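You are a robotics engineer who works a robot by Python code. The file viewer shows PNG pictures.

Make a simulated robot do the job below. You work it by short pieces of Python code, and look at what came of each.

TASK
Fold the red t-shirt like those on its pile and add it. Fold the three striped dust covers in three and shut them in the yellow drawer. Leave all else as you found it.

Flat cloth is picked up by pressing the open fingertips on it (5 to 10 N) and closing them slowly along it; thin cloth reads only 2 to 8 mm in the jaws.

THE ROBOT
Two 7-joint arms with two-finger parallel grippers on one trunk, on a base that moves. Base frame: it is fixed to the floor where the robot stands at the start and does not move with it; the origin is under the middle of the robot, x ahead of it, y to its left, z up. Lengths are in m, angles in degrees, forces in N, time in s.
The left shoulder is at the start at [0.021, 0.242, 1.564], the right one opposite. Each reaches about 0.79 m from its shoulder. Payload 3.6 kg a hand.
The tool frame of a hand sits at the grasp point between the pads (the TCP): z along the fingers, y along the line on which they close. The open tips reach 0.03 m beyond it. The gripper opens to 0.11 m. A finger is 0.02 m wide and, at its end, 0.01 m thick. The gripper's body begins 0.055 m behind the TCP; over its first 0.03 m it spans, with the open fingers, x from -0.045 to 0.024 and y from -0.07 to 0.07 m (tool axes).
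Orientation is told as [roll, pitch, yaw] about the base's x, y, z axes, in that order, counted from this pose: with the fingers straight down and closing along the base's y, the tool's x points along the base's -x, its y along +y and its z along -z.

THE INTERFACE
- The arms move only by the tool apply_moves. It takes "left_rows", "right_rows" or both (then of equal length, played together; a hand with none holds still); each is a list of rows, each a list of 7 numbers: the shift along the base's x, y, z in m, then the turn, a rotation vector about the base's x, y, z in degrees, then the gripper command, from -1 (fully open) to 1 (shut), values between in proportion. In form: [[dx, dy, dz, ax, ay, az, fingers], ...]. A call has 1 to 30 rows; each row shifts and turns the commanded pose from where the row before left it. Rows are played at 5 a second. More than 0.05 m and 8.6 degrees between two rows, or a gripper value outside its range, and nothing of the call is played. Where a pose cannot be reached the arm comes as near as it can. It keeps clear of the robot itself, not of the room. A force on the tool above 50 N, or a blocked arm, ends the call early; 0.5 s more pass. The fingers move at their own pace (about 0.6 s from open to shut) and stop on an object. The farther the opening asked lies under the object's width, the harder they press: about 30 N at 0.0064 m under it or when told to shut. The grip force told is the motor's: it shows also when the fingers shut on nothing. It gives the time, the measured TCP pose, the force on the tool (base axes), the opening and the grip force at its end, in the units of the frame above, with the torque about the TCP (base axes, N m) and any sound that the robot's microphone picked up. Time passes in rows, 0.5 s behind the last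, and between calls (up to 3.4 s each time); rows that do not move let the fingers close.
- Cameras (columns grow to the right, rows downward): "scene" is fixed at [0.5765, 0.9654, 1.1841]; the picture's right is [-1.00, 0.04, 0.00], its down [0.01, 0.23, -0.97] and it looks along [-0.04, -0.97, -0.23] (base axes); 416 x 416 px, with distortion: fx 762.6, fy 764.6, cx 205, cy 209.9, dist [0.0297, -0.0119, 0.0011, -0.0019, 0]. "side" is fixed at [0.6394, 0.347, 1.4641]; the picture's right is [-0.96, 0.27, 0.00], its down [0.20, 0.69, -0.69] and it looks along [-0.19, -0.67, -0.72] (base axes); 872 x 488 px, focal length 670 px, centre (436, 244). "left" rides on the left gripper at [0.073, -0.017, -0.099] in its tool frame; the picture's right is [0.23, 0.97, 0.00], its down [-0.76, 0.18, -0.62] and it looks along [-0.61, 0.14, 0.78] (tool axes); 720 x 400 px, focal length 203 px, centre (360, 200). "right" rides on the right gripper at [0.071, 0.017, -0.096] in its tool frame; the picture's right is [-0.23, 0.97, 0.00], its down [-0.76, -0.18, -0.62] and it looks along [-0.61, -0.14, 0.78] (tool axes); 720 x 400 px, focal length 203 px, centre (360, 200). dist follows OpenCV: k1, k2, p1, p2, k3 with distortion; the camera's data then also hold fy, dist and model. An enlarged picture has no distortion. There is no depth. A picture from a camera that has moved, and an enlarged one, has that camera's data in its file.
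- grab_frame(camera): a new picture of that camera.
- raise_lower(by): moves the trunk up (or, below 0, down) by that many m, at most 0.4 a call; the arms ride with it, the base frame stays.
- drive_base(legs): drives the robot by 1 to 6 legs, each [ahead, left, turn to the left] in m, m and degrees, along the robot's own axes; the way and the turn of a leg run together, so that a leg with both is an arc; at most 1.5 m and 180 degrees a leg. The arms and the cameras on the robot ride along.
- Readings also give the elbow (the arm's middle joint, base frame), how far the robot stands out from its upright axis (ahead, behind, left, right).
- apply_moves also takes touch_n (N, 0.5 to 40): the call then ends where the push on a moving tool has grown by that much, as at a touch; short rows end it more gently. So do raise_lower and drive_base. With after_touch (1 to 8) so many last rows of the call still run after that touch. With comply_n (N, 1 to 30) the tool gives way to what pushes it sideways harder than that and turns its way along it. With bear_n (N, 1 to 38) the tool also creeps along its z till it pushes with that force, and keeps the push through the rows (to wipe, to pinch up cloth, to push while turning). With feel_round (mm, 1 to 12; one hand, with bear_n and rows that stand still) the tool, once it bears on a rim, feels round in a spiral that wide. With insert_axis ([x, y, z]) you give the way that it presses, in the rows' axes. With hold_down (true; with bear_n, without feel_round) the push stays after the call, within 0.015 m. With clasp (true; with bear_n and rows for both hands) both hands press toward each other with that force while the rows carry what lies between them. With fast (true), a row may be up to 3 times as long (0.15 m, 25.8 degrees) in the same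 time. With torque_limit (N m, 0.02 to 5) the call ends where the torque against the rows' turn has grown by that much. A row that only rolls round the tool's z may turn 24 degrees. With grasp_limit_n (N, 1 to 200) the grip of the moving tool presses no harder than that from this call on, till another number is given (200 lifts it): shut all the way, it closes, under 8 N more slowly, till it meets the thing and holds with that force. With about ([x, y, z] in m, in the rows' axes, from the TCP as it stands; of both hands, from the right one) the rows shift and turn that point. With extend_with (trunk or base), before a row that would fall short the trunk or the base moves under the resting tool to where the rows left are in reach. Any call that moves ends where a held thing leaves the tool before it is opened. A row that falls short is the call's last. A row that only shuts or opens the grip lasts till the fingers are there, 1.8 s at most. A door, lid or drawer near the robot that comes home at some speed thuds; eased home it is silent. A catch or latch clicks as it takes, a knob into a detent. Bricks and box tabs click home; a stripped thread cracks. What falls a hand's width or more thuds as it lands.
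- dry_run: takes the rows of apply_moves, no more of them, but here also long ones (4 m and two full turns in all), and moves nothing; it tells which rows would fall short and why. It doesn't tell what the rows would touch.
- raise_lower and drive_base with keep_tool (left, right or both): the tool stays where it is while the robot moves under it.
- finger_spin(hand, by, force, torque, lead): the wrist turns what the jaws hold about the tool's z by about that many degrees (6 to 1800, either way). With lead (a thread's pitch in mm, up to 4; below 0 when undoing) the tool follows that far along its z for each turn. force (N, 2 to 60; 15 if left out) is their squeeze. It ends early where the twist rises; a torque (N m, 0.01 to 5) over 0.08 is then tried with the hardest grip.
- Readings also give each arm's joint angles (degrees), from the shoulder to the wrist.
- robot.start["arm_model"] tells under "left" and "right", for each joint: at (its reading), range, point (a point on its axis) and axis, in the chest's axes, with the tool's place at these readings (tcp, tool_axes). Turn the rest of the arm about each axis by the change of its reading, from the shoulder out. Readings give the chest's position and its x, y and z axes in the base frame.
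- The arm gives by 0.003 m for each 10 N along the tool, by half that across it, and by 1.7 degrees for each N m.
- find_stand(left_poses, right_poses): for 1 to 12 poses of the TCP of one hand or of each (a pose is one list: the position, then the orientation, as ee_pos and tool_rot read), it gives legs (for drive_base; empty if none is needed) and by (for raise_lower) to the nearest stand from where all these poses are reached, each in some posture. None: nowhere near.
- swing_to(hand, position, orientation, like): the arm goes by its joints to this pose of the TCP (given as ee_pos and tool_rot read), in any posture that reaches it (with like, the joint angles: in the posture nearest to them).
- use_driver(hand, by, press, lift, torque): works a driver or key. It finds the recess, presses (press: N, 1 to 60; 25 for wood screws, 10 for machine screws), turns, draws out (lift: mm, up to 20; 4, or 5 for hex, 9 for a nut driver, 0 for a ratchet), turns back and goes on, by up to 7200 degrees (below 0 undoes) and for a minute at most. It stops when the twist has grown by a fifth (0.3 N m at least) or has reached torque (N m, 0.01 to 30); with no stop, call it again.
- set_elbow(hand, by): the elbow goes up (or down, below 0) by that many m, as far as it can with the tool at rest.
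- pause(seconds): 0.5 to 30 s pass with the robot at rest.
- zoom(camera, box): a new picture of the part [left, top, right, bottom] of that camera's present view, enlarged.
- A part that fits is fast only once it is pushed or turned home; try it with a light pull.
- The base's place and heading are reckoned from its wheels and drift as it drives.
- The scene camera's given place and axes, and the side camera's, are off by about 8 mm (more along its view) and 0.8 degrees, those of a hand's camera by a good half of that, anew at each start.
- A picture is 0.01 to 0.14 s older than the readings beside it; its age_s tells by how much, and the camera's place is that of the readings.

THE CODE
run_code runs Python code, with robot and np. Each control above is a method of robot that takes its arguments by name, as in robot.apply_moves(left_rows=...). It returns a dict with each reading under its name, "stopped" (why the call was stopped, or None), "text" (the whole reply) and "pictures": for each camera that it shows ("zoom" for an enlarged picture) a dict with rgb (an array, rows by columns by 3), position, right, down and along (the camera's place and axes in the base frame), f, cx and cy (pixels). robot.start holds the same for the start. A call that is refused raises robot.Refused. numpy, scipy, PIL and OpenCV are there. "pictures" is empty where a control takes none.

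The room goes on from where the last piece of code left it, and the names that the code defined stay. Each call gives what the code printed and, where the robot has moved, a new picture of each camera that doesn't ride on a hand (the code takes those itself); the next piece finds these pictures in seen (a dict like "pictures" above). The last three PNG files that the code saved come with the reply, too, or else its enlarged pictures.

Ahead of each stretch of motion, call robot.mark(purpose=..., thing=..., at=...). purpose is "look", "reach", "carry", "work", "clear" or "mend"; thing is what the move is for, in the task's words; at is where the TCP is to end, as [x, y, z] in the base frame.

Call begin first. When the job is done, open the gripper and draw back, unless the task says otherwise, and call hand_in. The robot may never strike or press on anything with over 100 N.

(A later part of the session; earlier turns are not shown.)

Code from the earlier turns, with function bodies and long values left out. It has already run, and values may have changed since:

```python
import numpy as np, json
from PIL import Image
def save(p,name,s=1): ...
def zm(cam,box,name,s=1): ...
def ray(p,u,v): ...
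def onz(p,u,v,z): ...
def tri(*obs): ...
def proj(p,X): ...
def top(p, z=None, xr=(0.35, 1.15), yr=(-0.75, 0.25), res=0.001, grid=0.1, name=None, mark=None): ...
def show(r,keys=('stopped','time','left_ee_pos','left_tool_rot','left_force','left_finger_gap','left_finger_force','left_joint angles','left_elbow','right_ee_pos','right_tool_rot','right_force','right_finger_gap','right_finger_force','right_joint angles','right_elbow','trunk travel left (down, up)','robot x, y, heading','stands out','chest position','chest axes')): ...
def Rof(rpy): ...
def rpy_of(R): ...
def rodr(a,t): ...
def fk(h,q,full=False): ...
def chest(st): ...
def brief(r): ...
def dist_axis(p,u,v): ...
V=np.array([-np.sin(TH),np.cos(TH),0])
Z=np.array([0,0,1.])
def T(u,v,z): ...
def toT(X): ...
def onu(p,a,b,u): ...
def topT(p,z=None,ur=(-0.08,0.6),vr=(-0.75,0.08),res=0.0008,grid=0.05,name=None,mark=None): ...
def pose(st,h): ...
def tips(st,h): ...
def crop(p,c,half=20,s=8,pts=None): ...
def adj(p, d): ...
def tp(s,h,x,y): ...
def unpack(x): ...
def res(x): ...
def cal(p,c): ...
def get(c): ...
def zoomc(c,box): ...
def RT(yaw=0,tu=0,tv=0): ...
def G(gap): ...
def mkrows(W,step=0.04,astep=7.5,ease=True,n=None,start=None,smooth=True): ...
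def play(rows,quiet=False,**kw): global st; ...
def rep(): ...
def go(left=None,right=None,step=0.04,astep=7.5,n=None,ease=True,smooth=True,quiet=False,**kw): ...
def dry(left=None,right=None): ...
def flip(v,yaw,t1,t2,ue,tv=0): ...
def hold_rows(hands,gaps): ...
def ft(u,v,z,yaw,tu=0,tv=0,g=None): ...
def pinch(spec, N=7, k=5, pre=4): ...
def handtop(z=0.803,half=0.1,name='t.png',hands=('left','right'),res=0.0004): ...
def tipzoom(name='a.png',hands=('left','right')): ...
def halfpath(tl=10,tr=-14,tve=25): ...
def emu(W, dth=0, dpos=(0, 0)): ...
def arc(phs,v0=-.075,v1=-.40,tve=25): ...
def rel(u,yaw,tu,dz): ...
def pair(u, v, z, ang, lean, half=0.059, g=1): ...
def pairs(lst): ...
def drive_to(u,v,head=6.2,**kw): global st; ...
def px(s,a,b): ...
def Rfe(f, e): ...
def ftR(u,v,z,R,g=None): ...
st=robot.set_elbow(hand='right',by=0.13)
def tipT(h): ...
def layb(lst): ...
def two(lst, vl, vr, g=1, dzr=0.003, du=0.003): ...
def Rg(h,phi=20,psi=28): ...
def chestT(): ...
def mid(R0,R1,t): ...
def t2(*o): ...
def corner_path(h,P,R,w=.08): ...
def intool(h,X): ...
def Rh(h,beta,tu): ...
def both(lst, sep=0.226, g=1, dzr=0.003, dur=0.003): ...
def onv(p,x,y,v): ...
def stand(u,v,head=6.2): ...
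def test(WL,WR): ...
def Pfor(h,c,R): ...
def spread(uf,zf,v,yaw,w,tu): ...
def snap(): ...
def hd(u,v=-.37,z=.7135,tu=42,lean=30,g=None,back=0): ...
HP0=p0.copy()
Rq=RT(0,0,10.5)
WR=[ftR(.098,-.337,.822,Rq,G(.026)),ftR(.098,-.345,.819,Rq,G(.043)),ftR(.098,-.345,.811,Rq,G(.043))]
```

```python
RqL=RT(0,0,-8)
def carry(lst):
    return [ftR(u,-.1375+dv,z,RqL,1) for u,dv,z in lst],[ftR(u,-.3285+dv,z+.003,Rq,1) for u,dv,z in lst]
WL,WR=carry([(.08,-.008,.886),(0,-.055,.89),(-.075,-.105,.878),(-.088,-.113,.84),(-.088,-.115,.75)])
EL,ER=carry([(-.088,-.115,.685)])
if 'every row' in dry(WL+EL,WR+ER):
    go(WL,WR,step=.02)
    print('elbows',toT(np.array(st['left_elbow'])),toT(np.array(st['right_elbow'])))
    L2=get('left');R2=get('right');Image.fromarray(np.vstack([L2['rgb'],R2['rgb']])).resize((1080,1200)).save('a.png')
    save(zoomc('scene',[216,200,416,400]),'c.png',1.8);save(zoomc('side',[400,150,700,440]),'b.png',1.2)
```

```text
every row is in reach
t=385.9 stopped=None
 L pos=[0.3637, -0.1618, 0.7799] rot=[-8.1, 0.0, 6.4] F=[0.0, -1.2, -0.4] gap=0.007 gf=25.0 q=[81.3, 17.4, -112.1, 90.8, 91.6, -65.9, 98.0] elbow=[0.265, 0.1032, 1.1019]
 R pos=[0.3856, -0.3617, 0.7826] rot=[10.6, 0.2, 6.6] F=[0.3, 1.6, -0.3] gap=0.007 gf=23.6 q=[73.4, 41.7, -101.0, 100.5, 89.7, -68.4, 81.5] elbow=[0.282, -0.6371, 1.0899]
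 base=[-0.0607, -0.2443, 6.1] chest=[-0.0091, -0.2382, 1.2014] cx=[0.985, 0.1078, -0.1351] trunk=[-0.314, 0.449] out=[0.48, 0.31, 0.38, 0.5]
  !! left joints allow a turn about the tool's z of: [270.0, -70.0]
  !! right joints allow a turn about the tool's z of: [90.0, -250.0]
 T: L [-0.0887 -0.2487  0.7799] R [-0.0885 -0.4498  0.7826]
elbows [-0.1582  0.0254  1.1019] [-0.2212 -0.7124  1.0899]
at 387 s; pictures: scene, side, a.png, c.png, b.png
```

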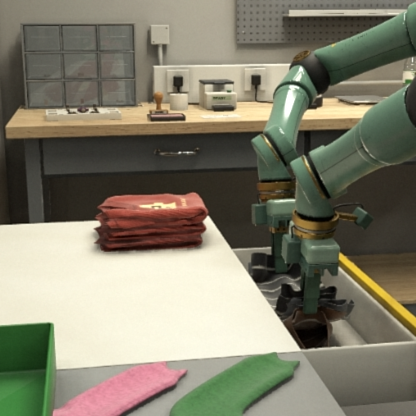

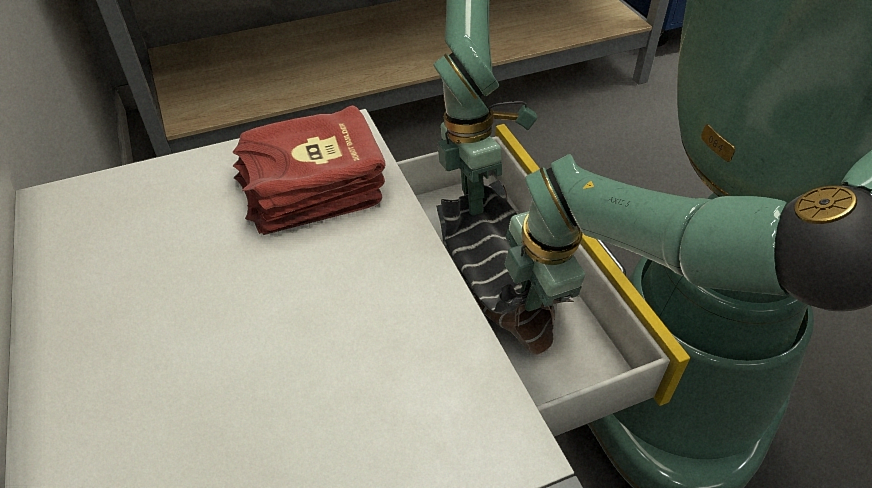

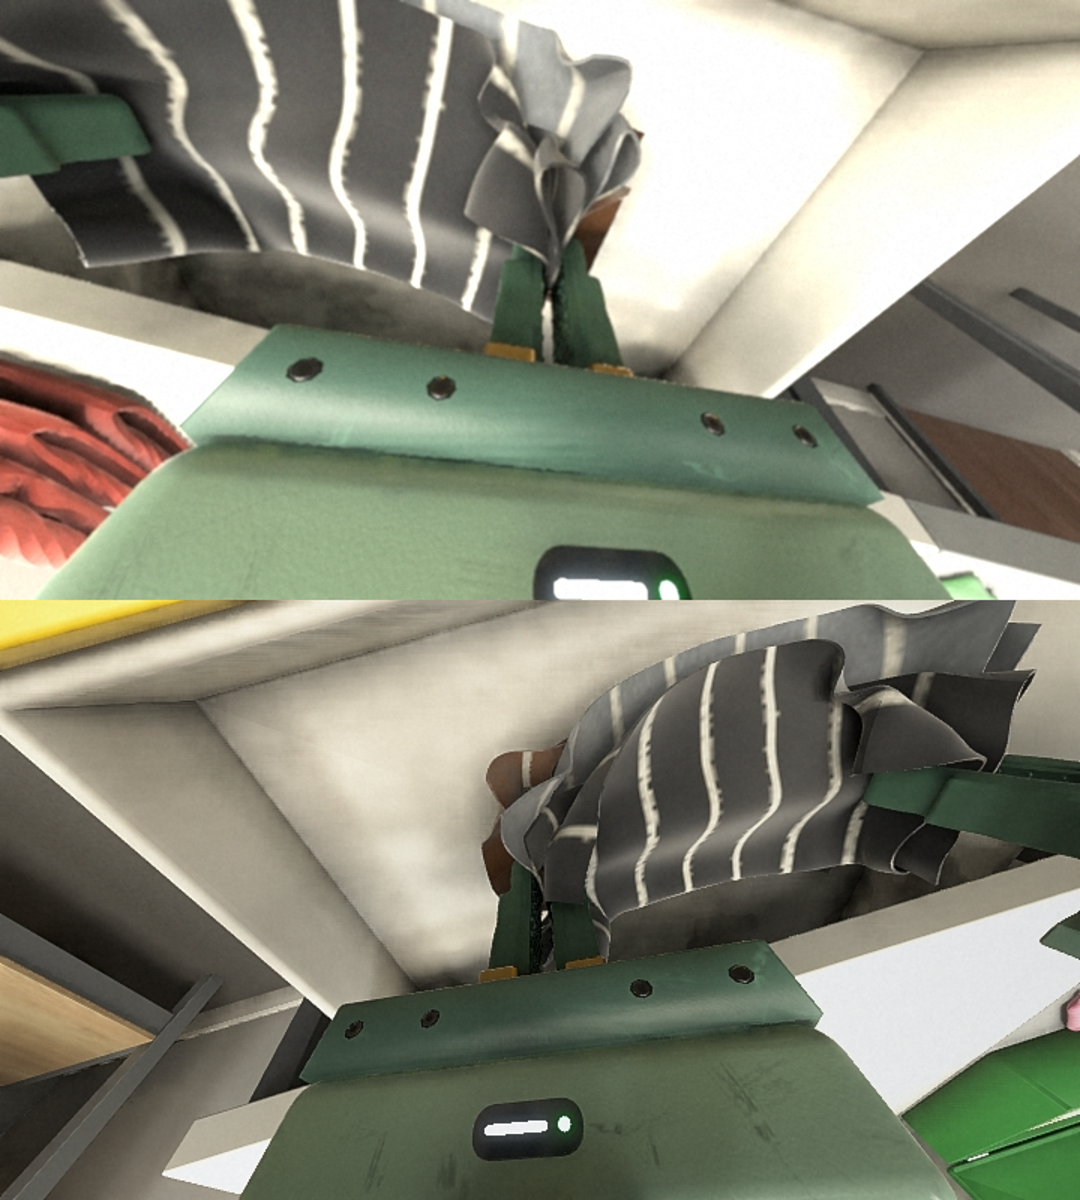

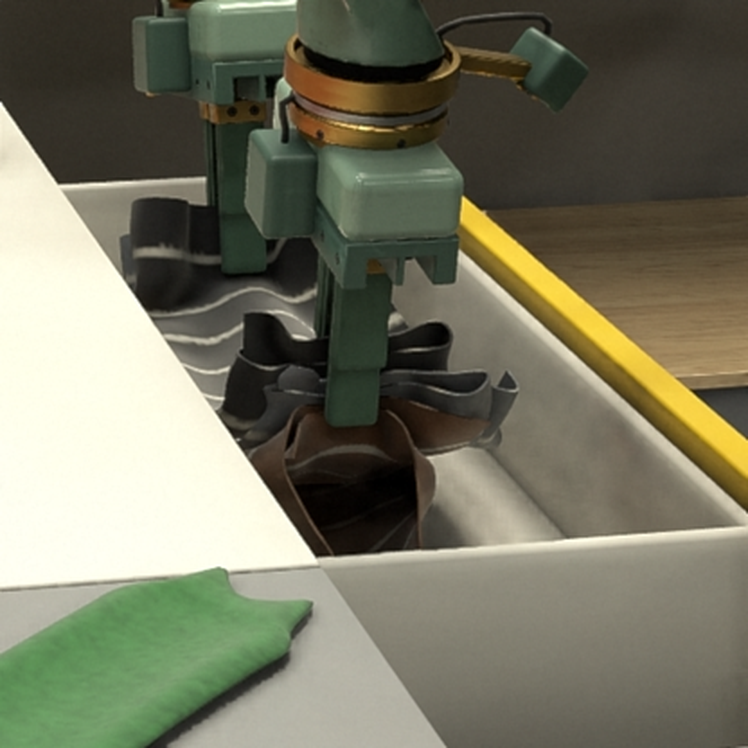

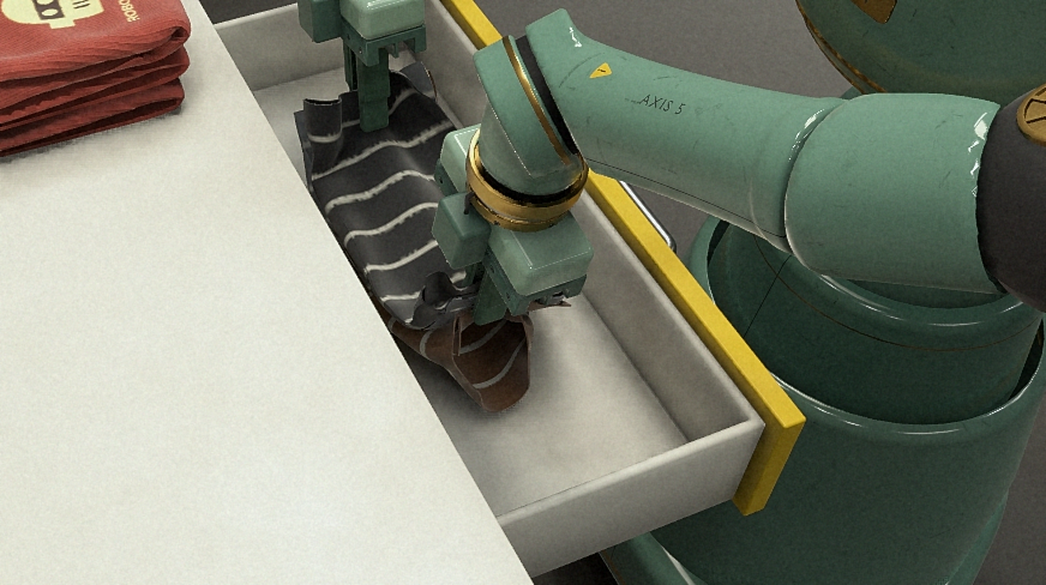

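```python
EL,ER=carry([(-.088,-.115,.693)])
go(EL,ER,step=.006,touch_n=4)
print(tipT('left'),tipT('right'))
Lz=zoomc('left',[220,20,520,230]);Rz=zoomc('right',[200,20,500,230])
Image.fromarray(np.vstack([Lz['rgb'],Rz['rgb']])).resize((1080,1200)).save('a.png')
save(zoomc('side',[420,180,660,410]),'b.png',1.3)
```

```text
t=391.6 stopped=None
 L pos=[0.3649, -0.1615, 0.723] rot=[-8.0, -0.1, 6.4] F=[0.1, -0.7, 0.5] gap=0.007 gf=25.4 q=[74.0, 14.5, -112.5, 81.0, 87.2, -61.1, 92.3] elbow=[0.254, 0.0859, 1.0641]
 R pos=[0.3867, -0.3599, 0.7261] rot=[10.2, 0.3, 6.1] F=[0.2, 0.9, 0.7] gap=0.007 gf=23.3 q=[67.1, 37.3, -101.1, 90.9, 85.2, -62.8, 76.9] elbow=[0.278, -0.6169, 1.059]
 base=[-0.0607, -0.2443, 6.1] chest=[-0.0092, -0.2381, 1.2014] cx=[0.985, 0.1078, -0.135] trunk=[-0.314, 0.449] out=[0.48, 0.31, 0.37, 0.48]
  !! left joints allow a turn about the tool's z of: [260.0, -80.0]
  !! right joints allow a turn about the tool's z of: [90.0, -250.0]
 T: L [-0.0875 -0.2485  0.723 ] R [-0.0872 -0.4481  0.7261]
[-0.0874 -0.2527  0.6933] [-0.0874 -0.4428  0.6966]
at 392 s; pictures: scene, side, a.png, b.png
```

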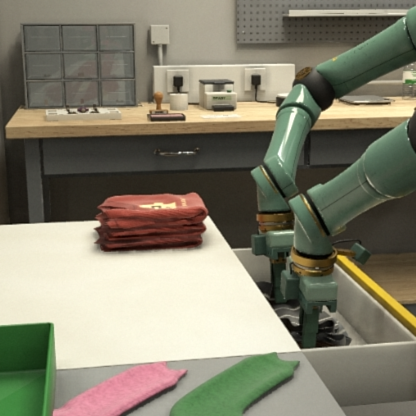

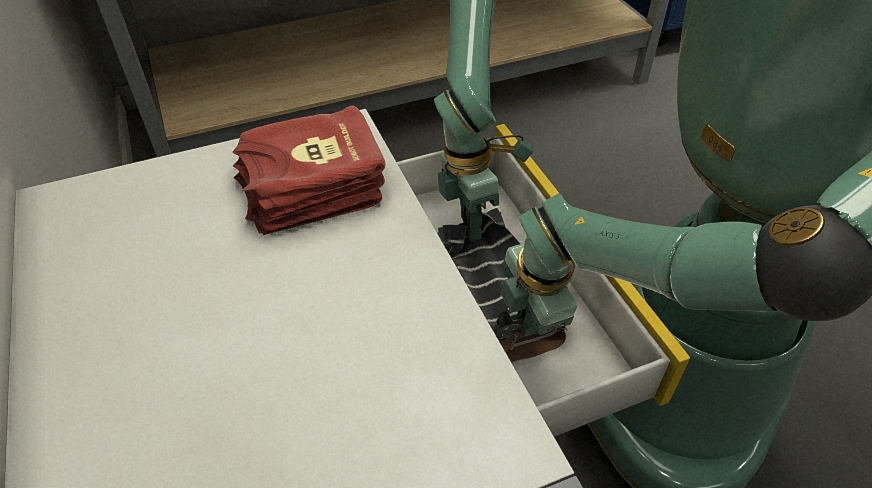

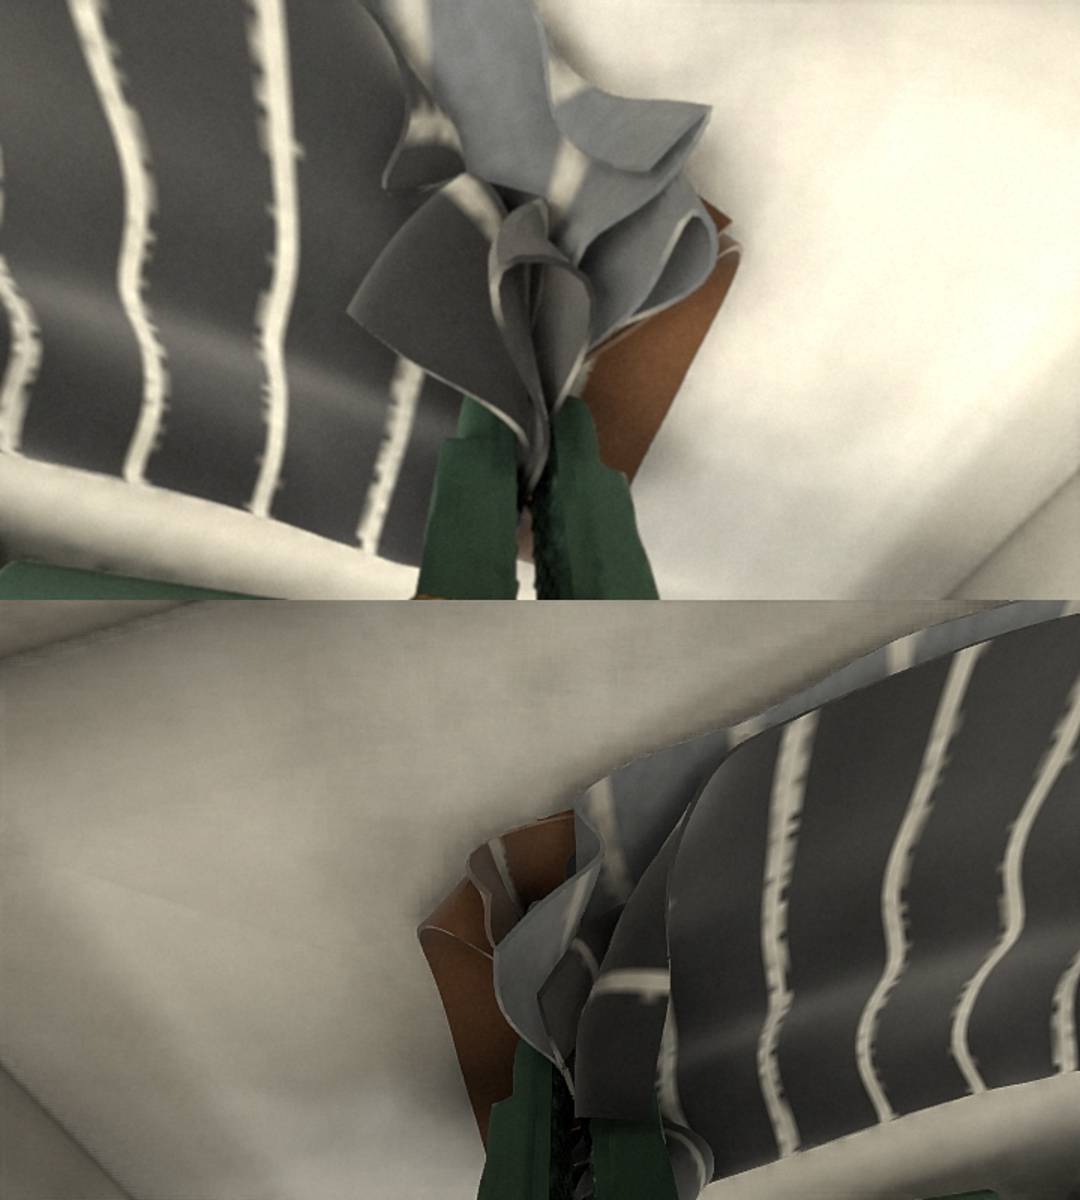

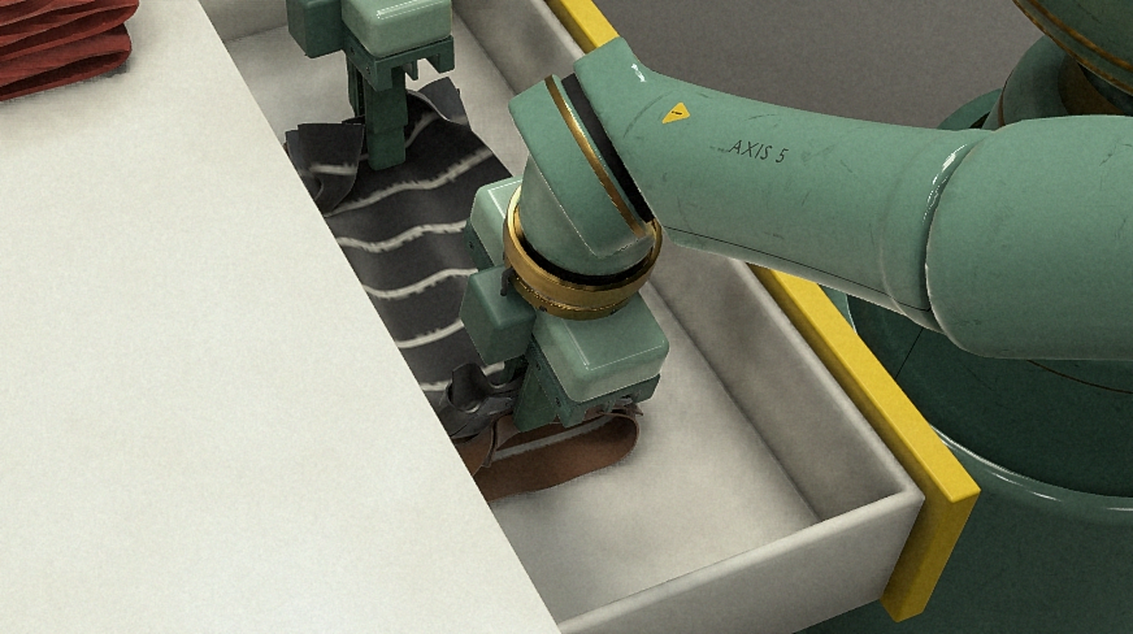

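```python
import inspect
rep()
print(tipT('left'),tipT('right'))
```

```text
t=391.6 stopped=None
 L pos=[0.3649, -0.1615, 0.723] rot=[-8.0, -0.1, 6.4] F=[0.1, -0.7, 0.5] gap=0.007 gf=25.4 q=[74.0, 14.5, -112.5, 81.0, 87.2, -61.1, 92.3] elbow=[0.254, 0.0859, 1.0641]
 R pos=[0.3867, -0.3599, 0.7261] rot=[10.2, 0.3, 6.1] F=[0.2, 0.9, 0.7] gap=0.007 gf=23.3 q=[67.1, 37.3, -101.1, 90.9, 85.2, -62.8, 76.9] elbow=[0.278, -0.6169, 1.059]
 base=[-0.0607, -0.2443, 6.1] chest=[-0.0092, -0.2381, 1.2014] cx=[0.985, 0.1078, -0.135] trunk=[-0.314, 0.449] out=[0.48, 0.31, 0.37, 0.48]
  !! left joints allow a turn about the tool's z of: [260.0, -80.0]
  !! right joints allow a turn about the tool's z of: [90.0, -250.0]
 T: L [-0.0875 -0.2485  0.723 ] R [-0.0872 -0.4481  0.7261]
[-0.0874 -0.2527  0.6933] [-0.0874 -0.4428  0.6966]
at 392 s; pictures: none, as the robot has not moved
```

```python
PL=get('left');PR=get('right')
Image.fromarray(np.vstack([PL['rgb'],PR['rgb']])).resize((1080,1200),Image.LANCZOS).save('h.png')
PS=get('side');save(PS,'s.png',1.5)
PC=get('scene');save(PC,'c.png',2)
```

```text
at 395 s; pictures: h.png, s.png, c.png
```

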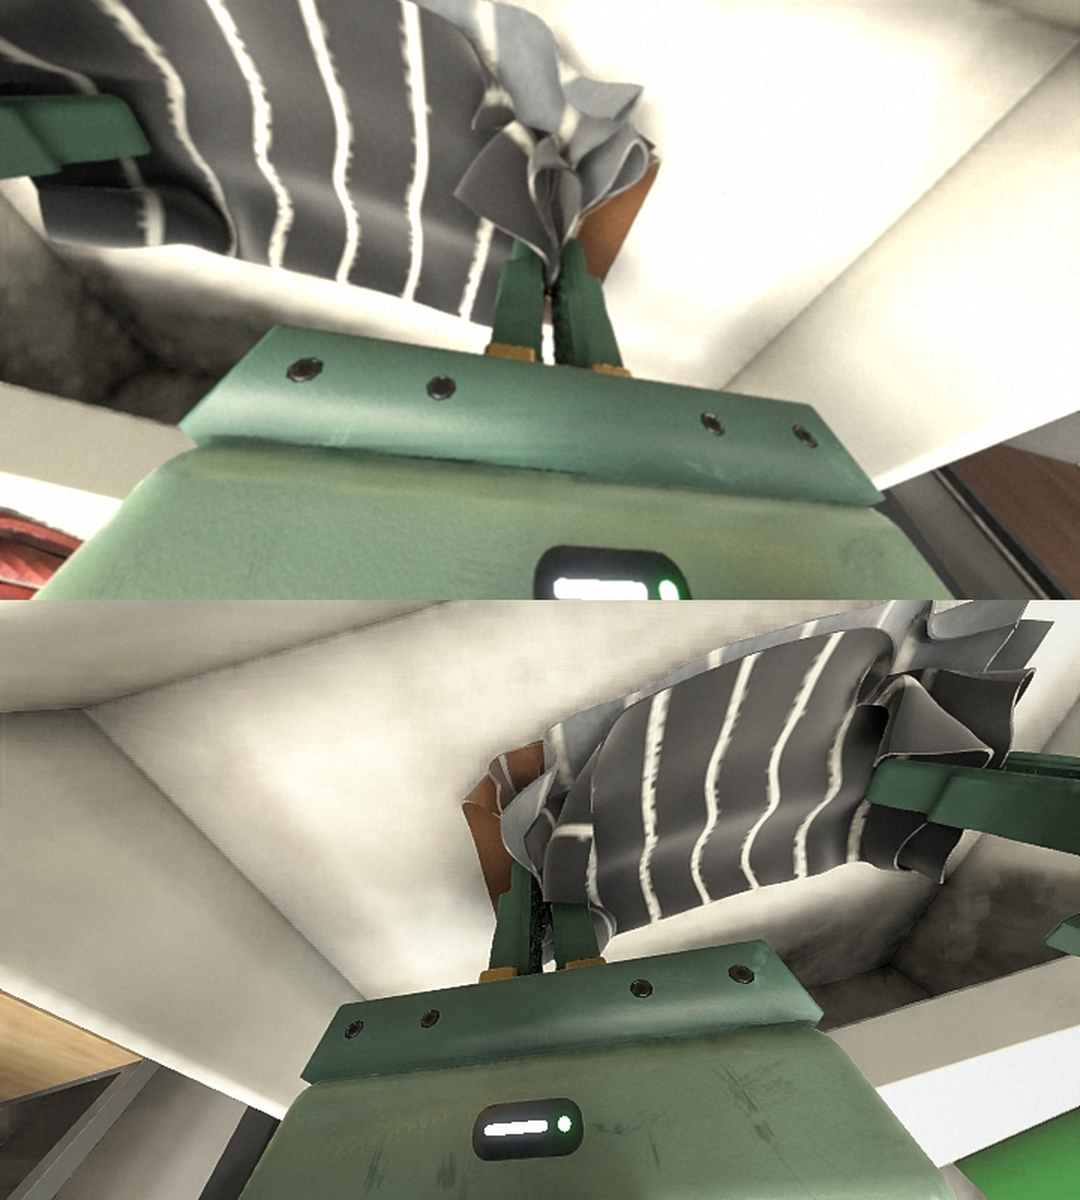

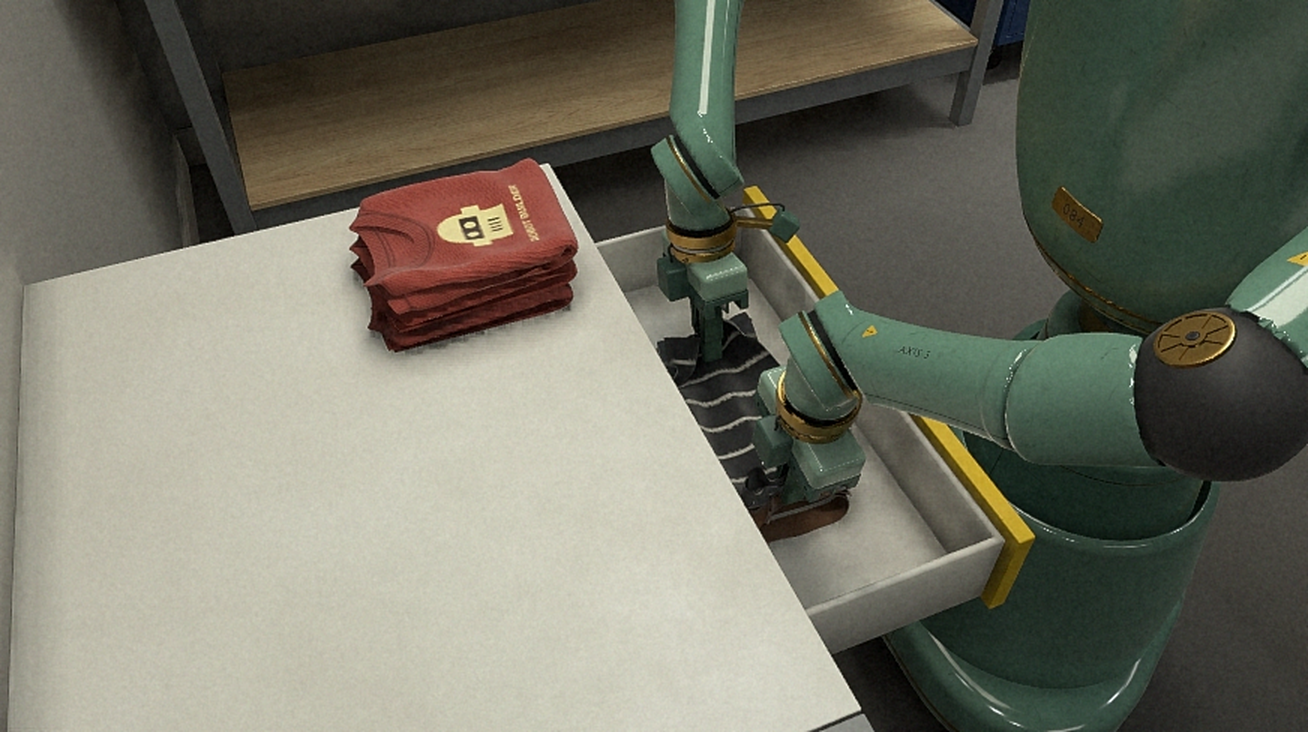

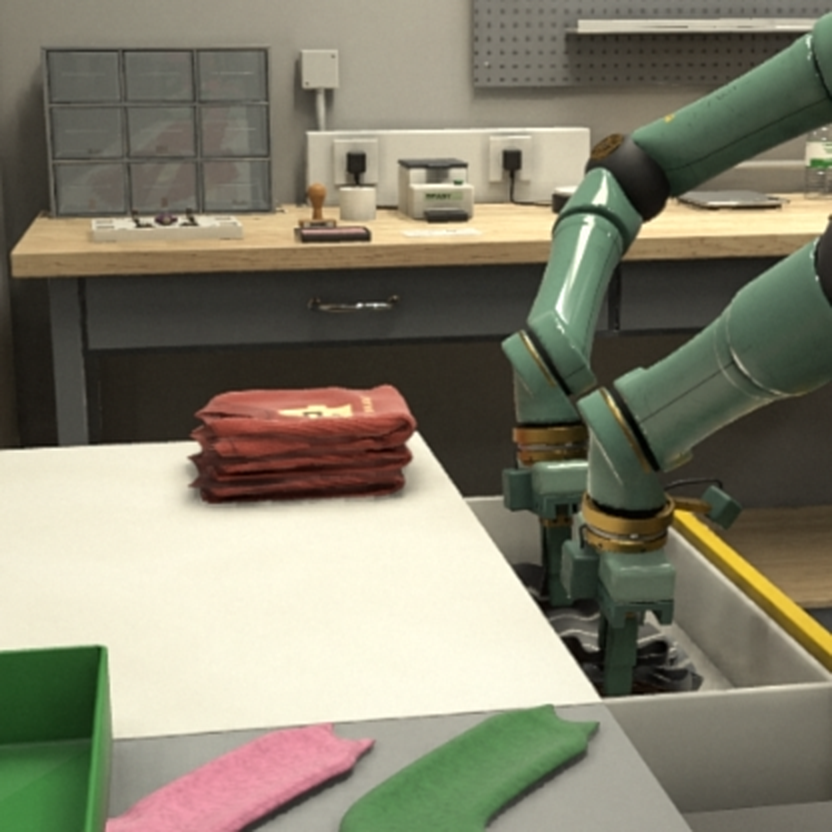

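```python
pl,Rl=pose(st,'left');pr_,Rr=pose(st,'right')
yl=Rl[:,1]*np.sign(Rl[:,1]@V);yr=-Rr[:,1]*np.sign(Rr[:,1]@V)
print(yl@V,yl@Z,yr@V,yr@Z)
gaps=[0.007,0.016,0.026,0.036,0.046,0.056]
rowsL=[];rowsR=[]
for a,b in zip(gaps[:-1],gaps[1:]):
    d=(b-a)/2
    rowsL.append(list(yl*d-0.0004*Z)+[0,0,0,G(b)])
    rowsR.append(list(yr*d-0.0002*Z)+[0,0,0,G(b)])
robot.mark(purpose='clear',thing='striped dust covers',at=list(pr_+yr*0.0245))
play({'left_rows':np.array(rowsL).round(5).tolist(),'right_rows':np.array(rowsR).round(5).tolist()})
print(tipT('left'),tipT('right'))
PL=get('left');PR=get('right')
Image.fromarray(np.vstack([PL['rgb'],PR['rgb']])).resize((1080,1200),Image.LANCZOS).save('h.png')
save(zoomc('side',[400,160,640,400]),'z.png')
```

```text
0.990262883578482 -0.13917288898736466 -0.9841924906693047 -0.1770823128857785
t=396.8 stopped=None
 L pos=[0.3622, -0.137, 0.7179] rot=[-8.0, -0.1, 6.3] F=[0.2, 0.4, -0.3] gap=0.056 gf=0.0 q=[74.6, 17.8, -114.1, 82.9, 86.6, -58.9, 90.6] elbow=[0.2499, 0.1041, 1.0679]
 R pos=[0.3887, -0.3848, 0.7201] rot=[10.1, -0.1, 6.0] F=[0.7, -0.2, 0.1] gap=0.056 gf=0.0 q=[67.2, 40.3, -102.4, 91.0, 85.0, -60.1, 73.7] elbow=[0.272, -0.6309, 1.0629]
 base=[-0.0607, -0.2443, 6.1] chest=[-0.0087, -0.2383, 1.201] cx=[0.9849, 0.1078, -0.1357] trunk=[-0.314, 0.449] out=[0.48, 0.31, 0.39, 0.5]
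  !! left joints allow a turn about the tool's z of: [260.0, -80.0]
  !! right joints allow a turn about the tool's z of: [100.0, -240.0]
 T: L [-0.0875 -0.2239  0.7179] R [-0.0879 -0.4731  0.7201]
[-0.0874 -0.228   0.6882] [-0.0878 -0.4678  0.6906]
at 397 s; pictures: scene, side, h.png, z.png
```

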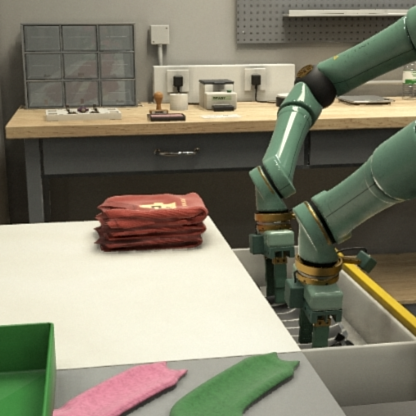

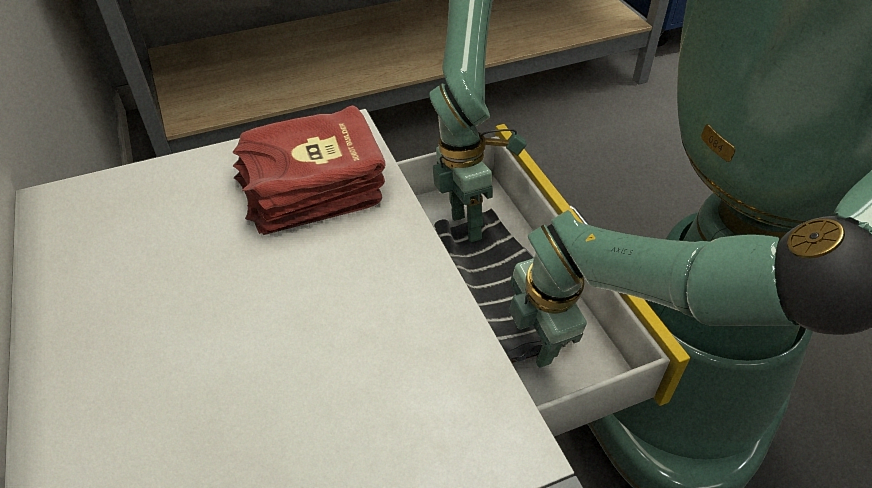

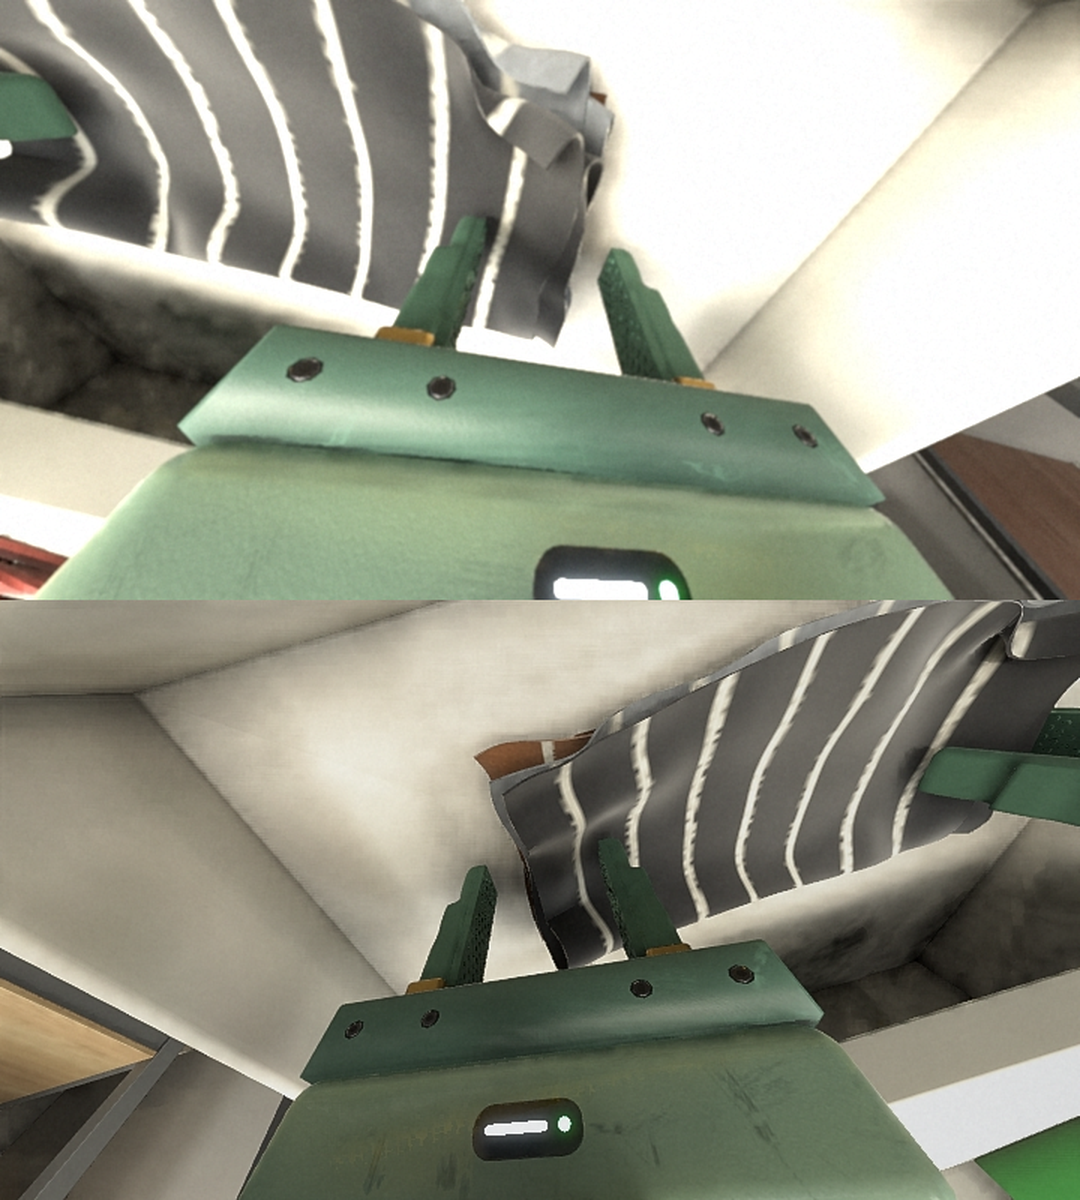

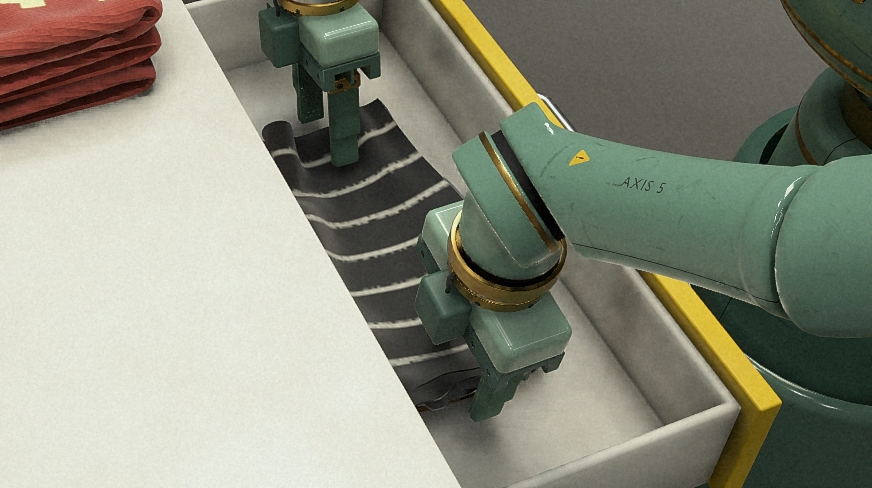

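```python
ZL=zoomc('left',[240,0,456,120]);save(ZL,'zl.png',1.5)
ZR=zoomc('right',[576,0,720,80]);save(ZR,'zr.png',1.5)
PL=get('left')
Image.fromarray(topT(PL,z=0.70,ur=(-.2,0.0),vr=(-.38,-.16),res=0.0003)).save('t.png')
```

```text
at 397 s; pictures: zl.png, zr.png, t.png
```

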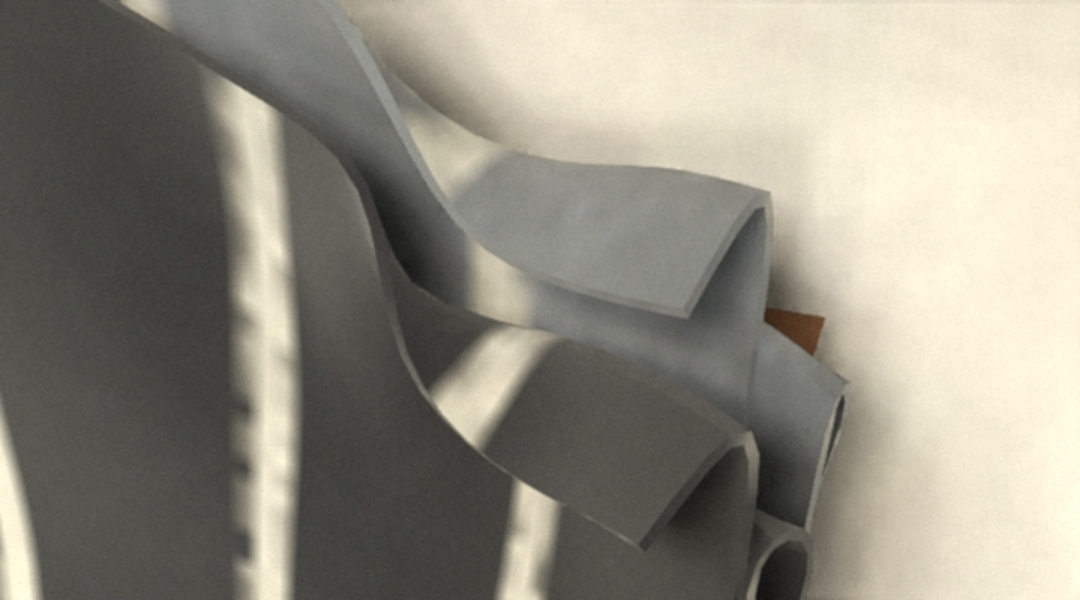

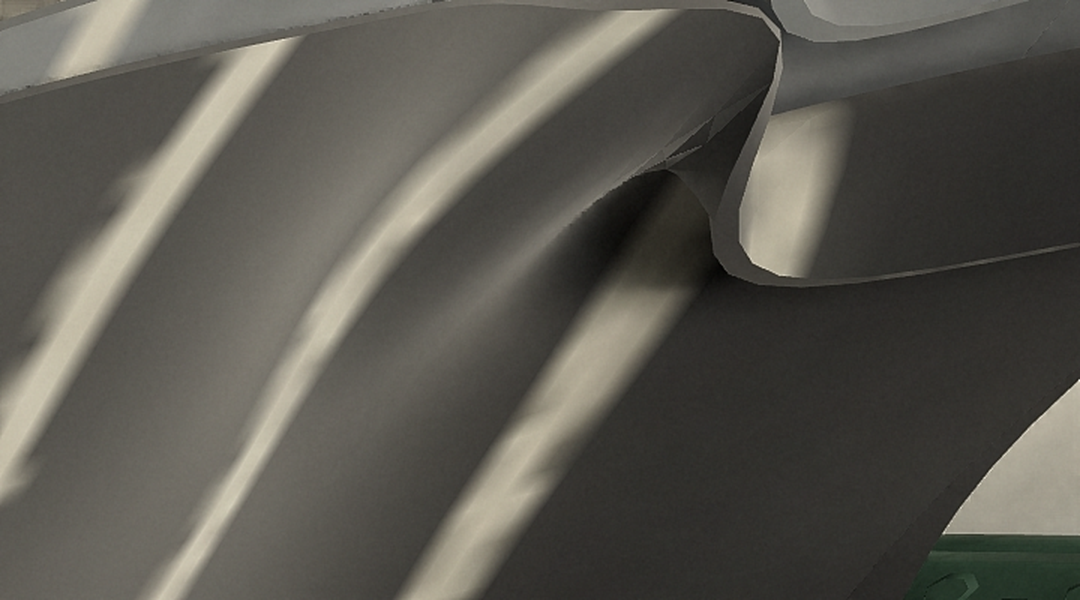

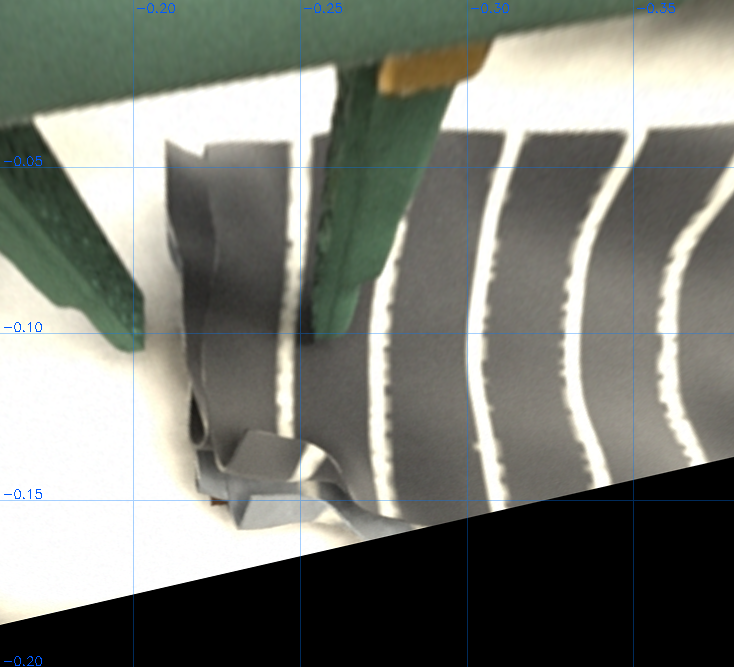

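```python
print(toT(HP0), toT(hd(-.031)[0]), toT(hd(-.255)[0]))
g29=G(0.029)
WL=[ftR(-.087,-.228,.78,RqL),ft(-.087,-.20,.86,0,0,-8),ft(-.087,-.17,.92,0,0,-8)]
WR=[ftR(-.087,-.468,.78,Rq),ft(-.087,-.445,.84,15,2,12,g29),ft(-.10,-.42,.86,35,5,14,g29)]
WR2=[ft(-.24,-.405,.795,80,18,27,g29),hd(-.255,back=.04,g=g29),hd(-.255,back=.02,g=g29),hd(-.255,g=g29),hd(-.15,g=g29),hd(-.031,g=g29)]
dry(left=WL);dry(right=WR+WR2)
for w in WR+WR2: print(toT(w[0]+0.03*w[1][:,2]))
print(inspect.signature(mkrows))
```

```text
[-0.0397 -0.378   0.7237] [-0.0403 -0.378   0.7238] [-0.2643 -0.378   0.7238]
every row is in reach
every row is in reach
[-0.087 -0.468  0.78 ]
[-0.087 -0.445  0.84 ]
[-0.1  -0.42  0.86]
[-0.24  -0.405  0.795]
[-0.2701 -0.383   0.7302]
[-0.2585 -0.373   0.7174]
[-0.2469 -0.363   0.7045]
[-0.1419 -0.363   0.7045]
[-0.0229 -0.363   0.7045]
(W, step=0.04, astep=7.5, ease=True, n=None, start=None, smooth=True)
at 397 s; pictures: scene, side
```

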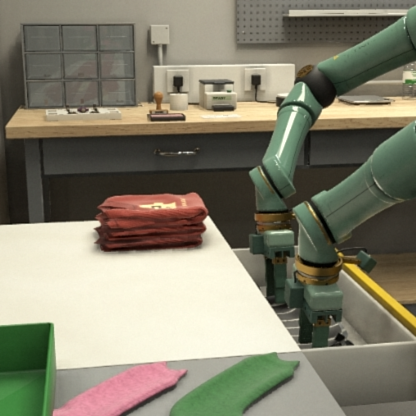

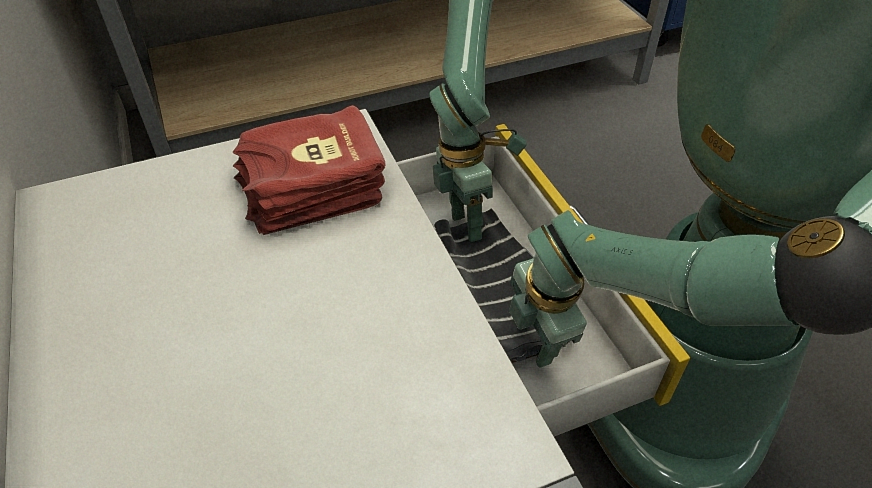

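```python
WL=[ftR(-.087,-.228,.77,RqL),ft(-.087,-.205,.85,0,0,-8),ft(-.087,-.18,.90,0,0,-8)]
WR=[ftR(-.087,-.468,.77,Rq),ft(-.089,-.45,.825,12,2,12,g29),ft(-.11,-.425,.85,35,5,14,g29)]
robot.mark(purpose='clear',thing='striped dust covers',at=list(WR[-1][0]))
go(left=WL,right=WR,step=0.03)
PL=get('left');PR=get('right')
Image.fromarray(np.vstack([PL['rgb'],PR['rgb']])).resize((1080,1200),Image.LANCZOS).save('h.png')
ZS=zoomc('side',[400,160,640,400]);save(ZS,'z.png')
ZC=zoomc('scene',[230,230,416,416]);save(ZC,'zc.png',2)
```

```text
t=399.5 stopped=None
 L pos=[0.357, -0.0898, 0.9299] rot=[-7.9, -0.1, 6.3] F=[0.3, 0.5, -0.1] gap=0.056 gf=0.1 q=[100.7, 34.6, -108.8, 112.0, 109.4, -77.3, 98.8] elbow=[0.2381, 0.1882, 1.2042]
 R pos=[0.3597, -0.3461, 0.8798] rot=[9.0, -12.0, 40.7] F=[0.4, -0.2, 0.0] gap=0.029 gf=0.1 q=[81.4, 48.6, -97.8, 120.2, 90.4, -74.9, 60.2] elbow=[0.276, -0.6659, 1.1309]
 base=[-0.0607, -0.2443, 6.1] chest=[-0.0092, -0.2381, 1.2011] cx=[0.9849, 0.1077, -0.1353] trunk=[-0.314, 0.449] out=[0.48, 0.31, 0.47, 0.52]
  !! left joints allow a turn about the tool's z of: [280.0, -90.0]
  !! right joints allow a turn about the tool's z of: [110.0, -230.0]
 T: L [-0.0876 -0.1764  0.9299] R [-0.1126 -0.4315  0.8798]
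at 399 s; pictures: scene, side, h.png, z.png, zc.png
```

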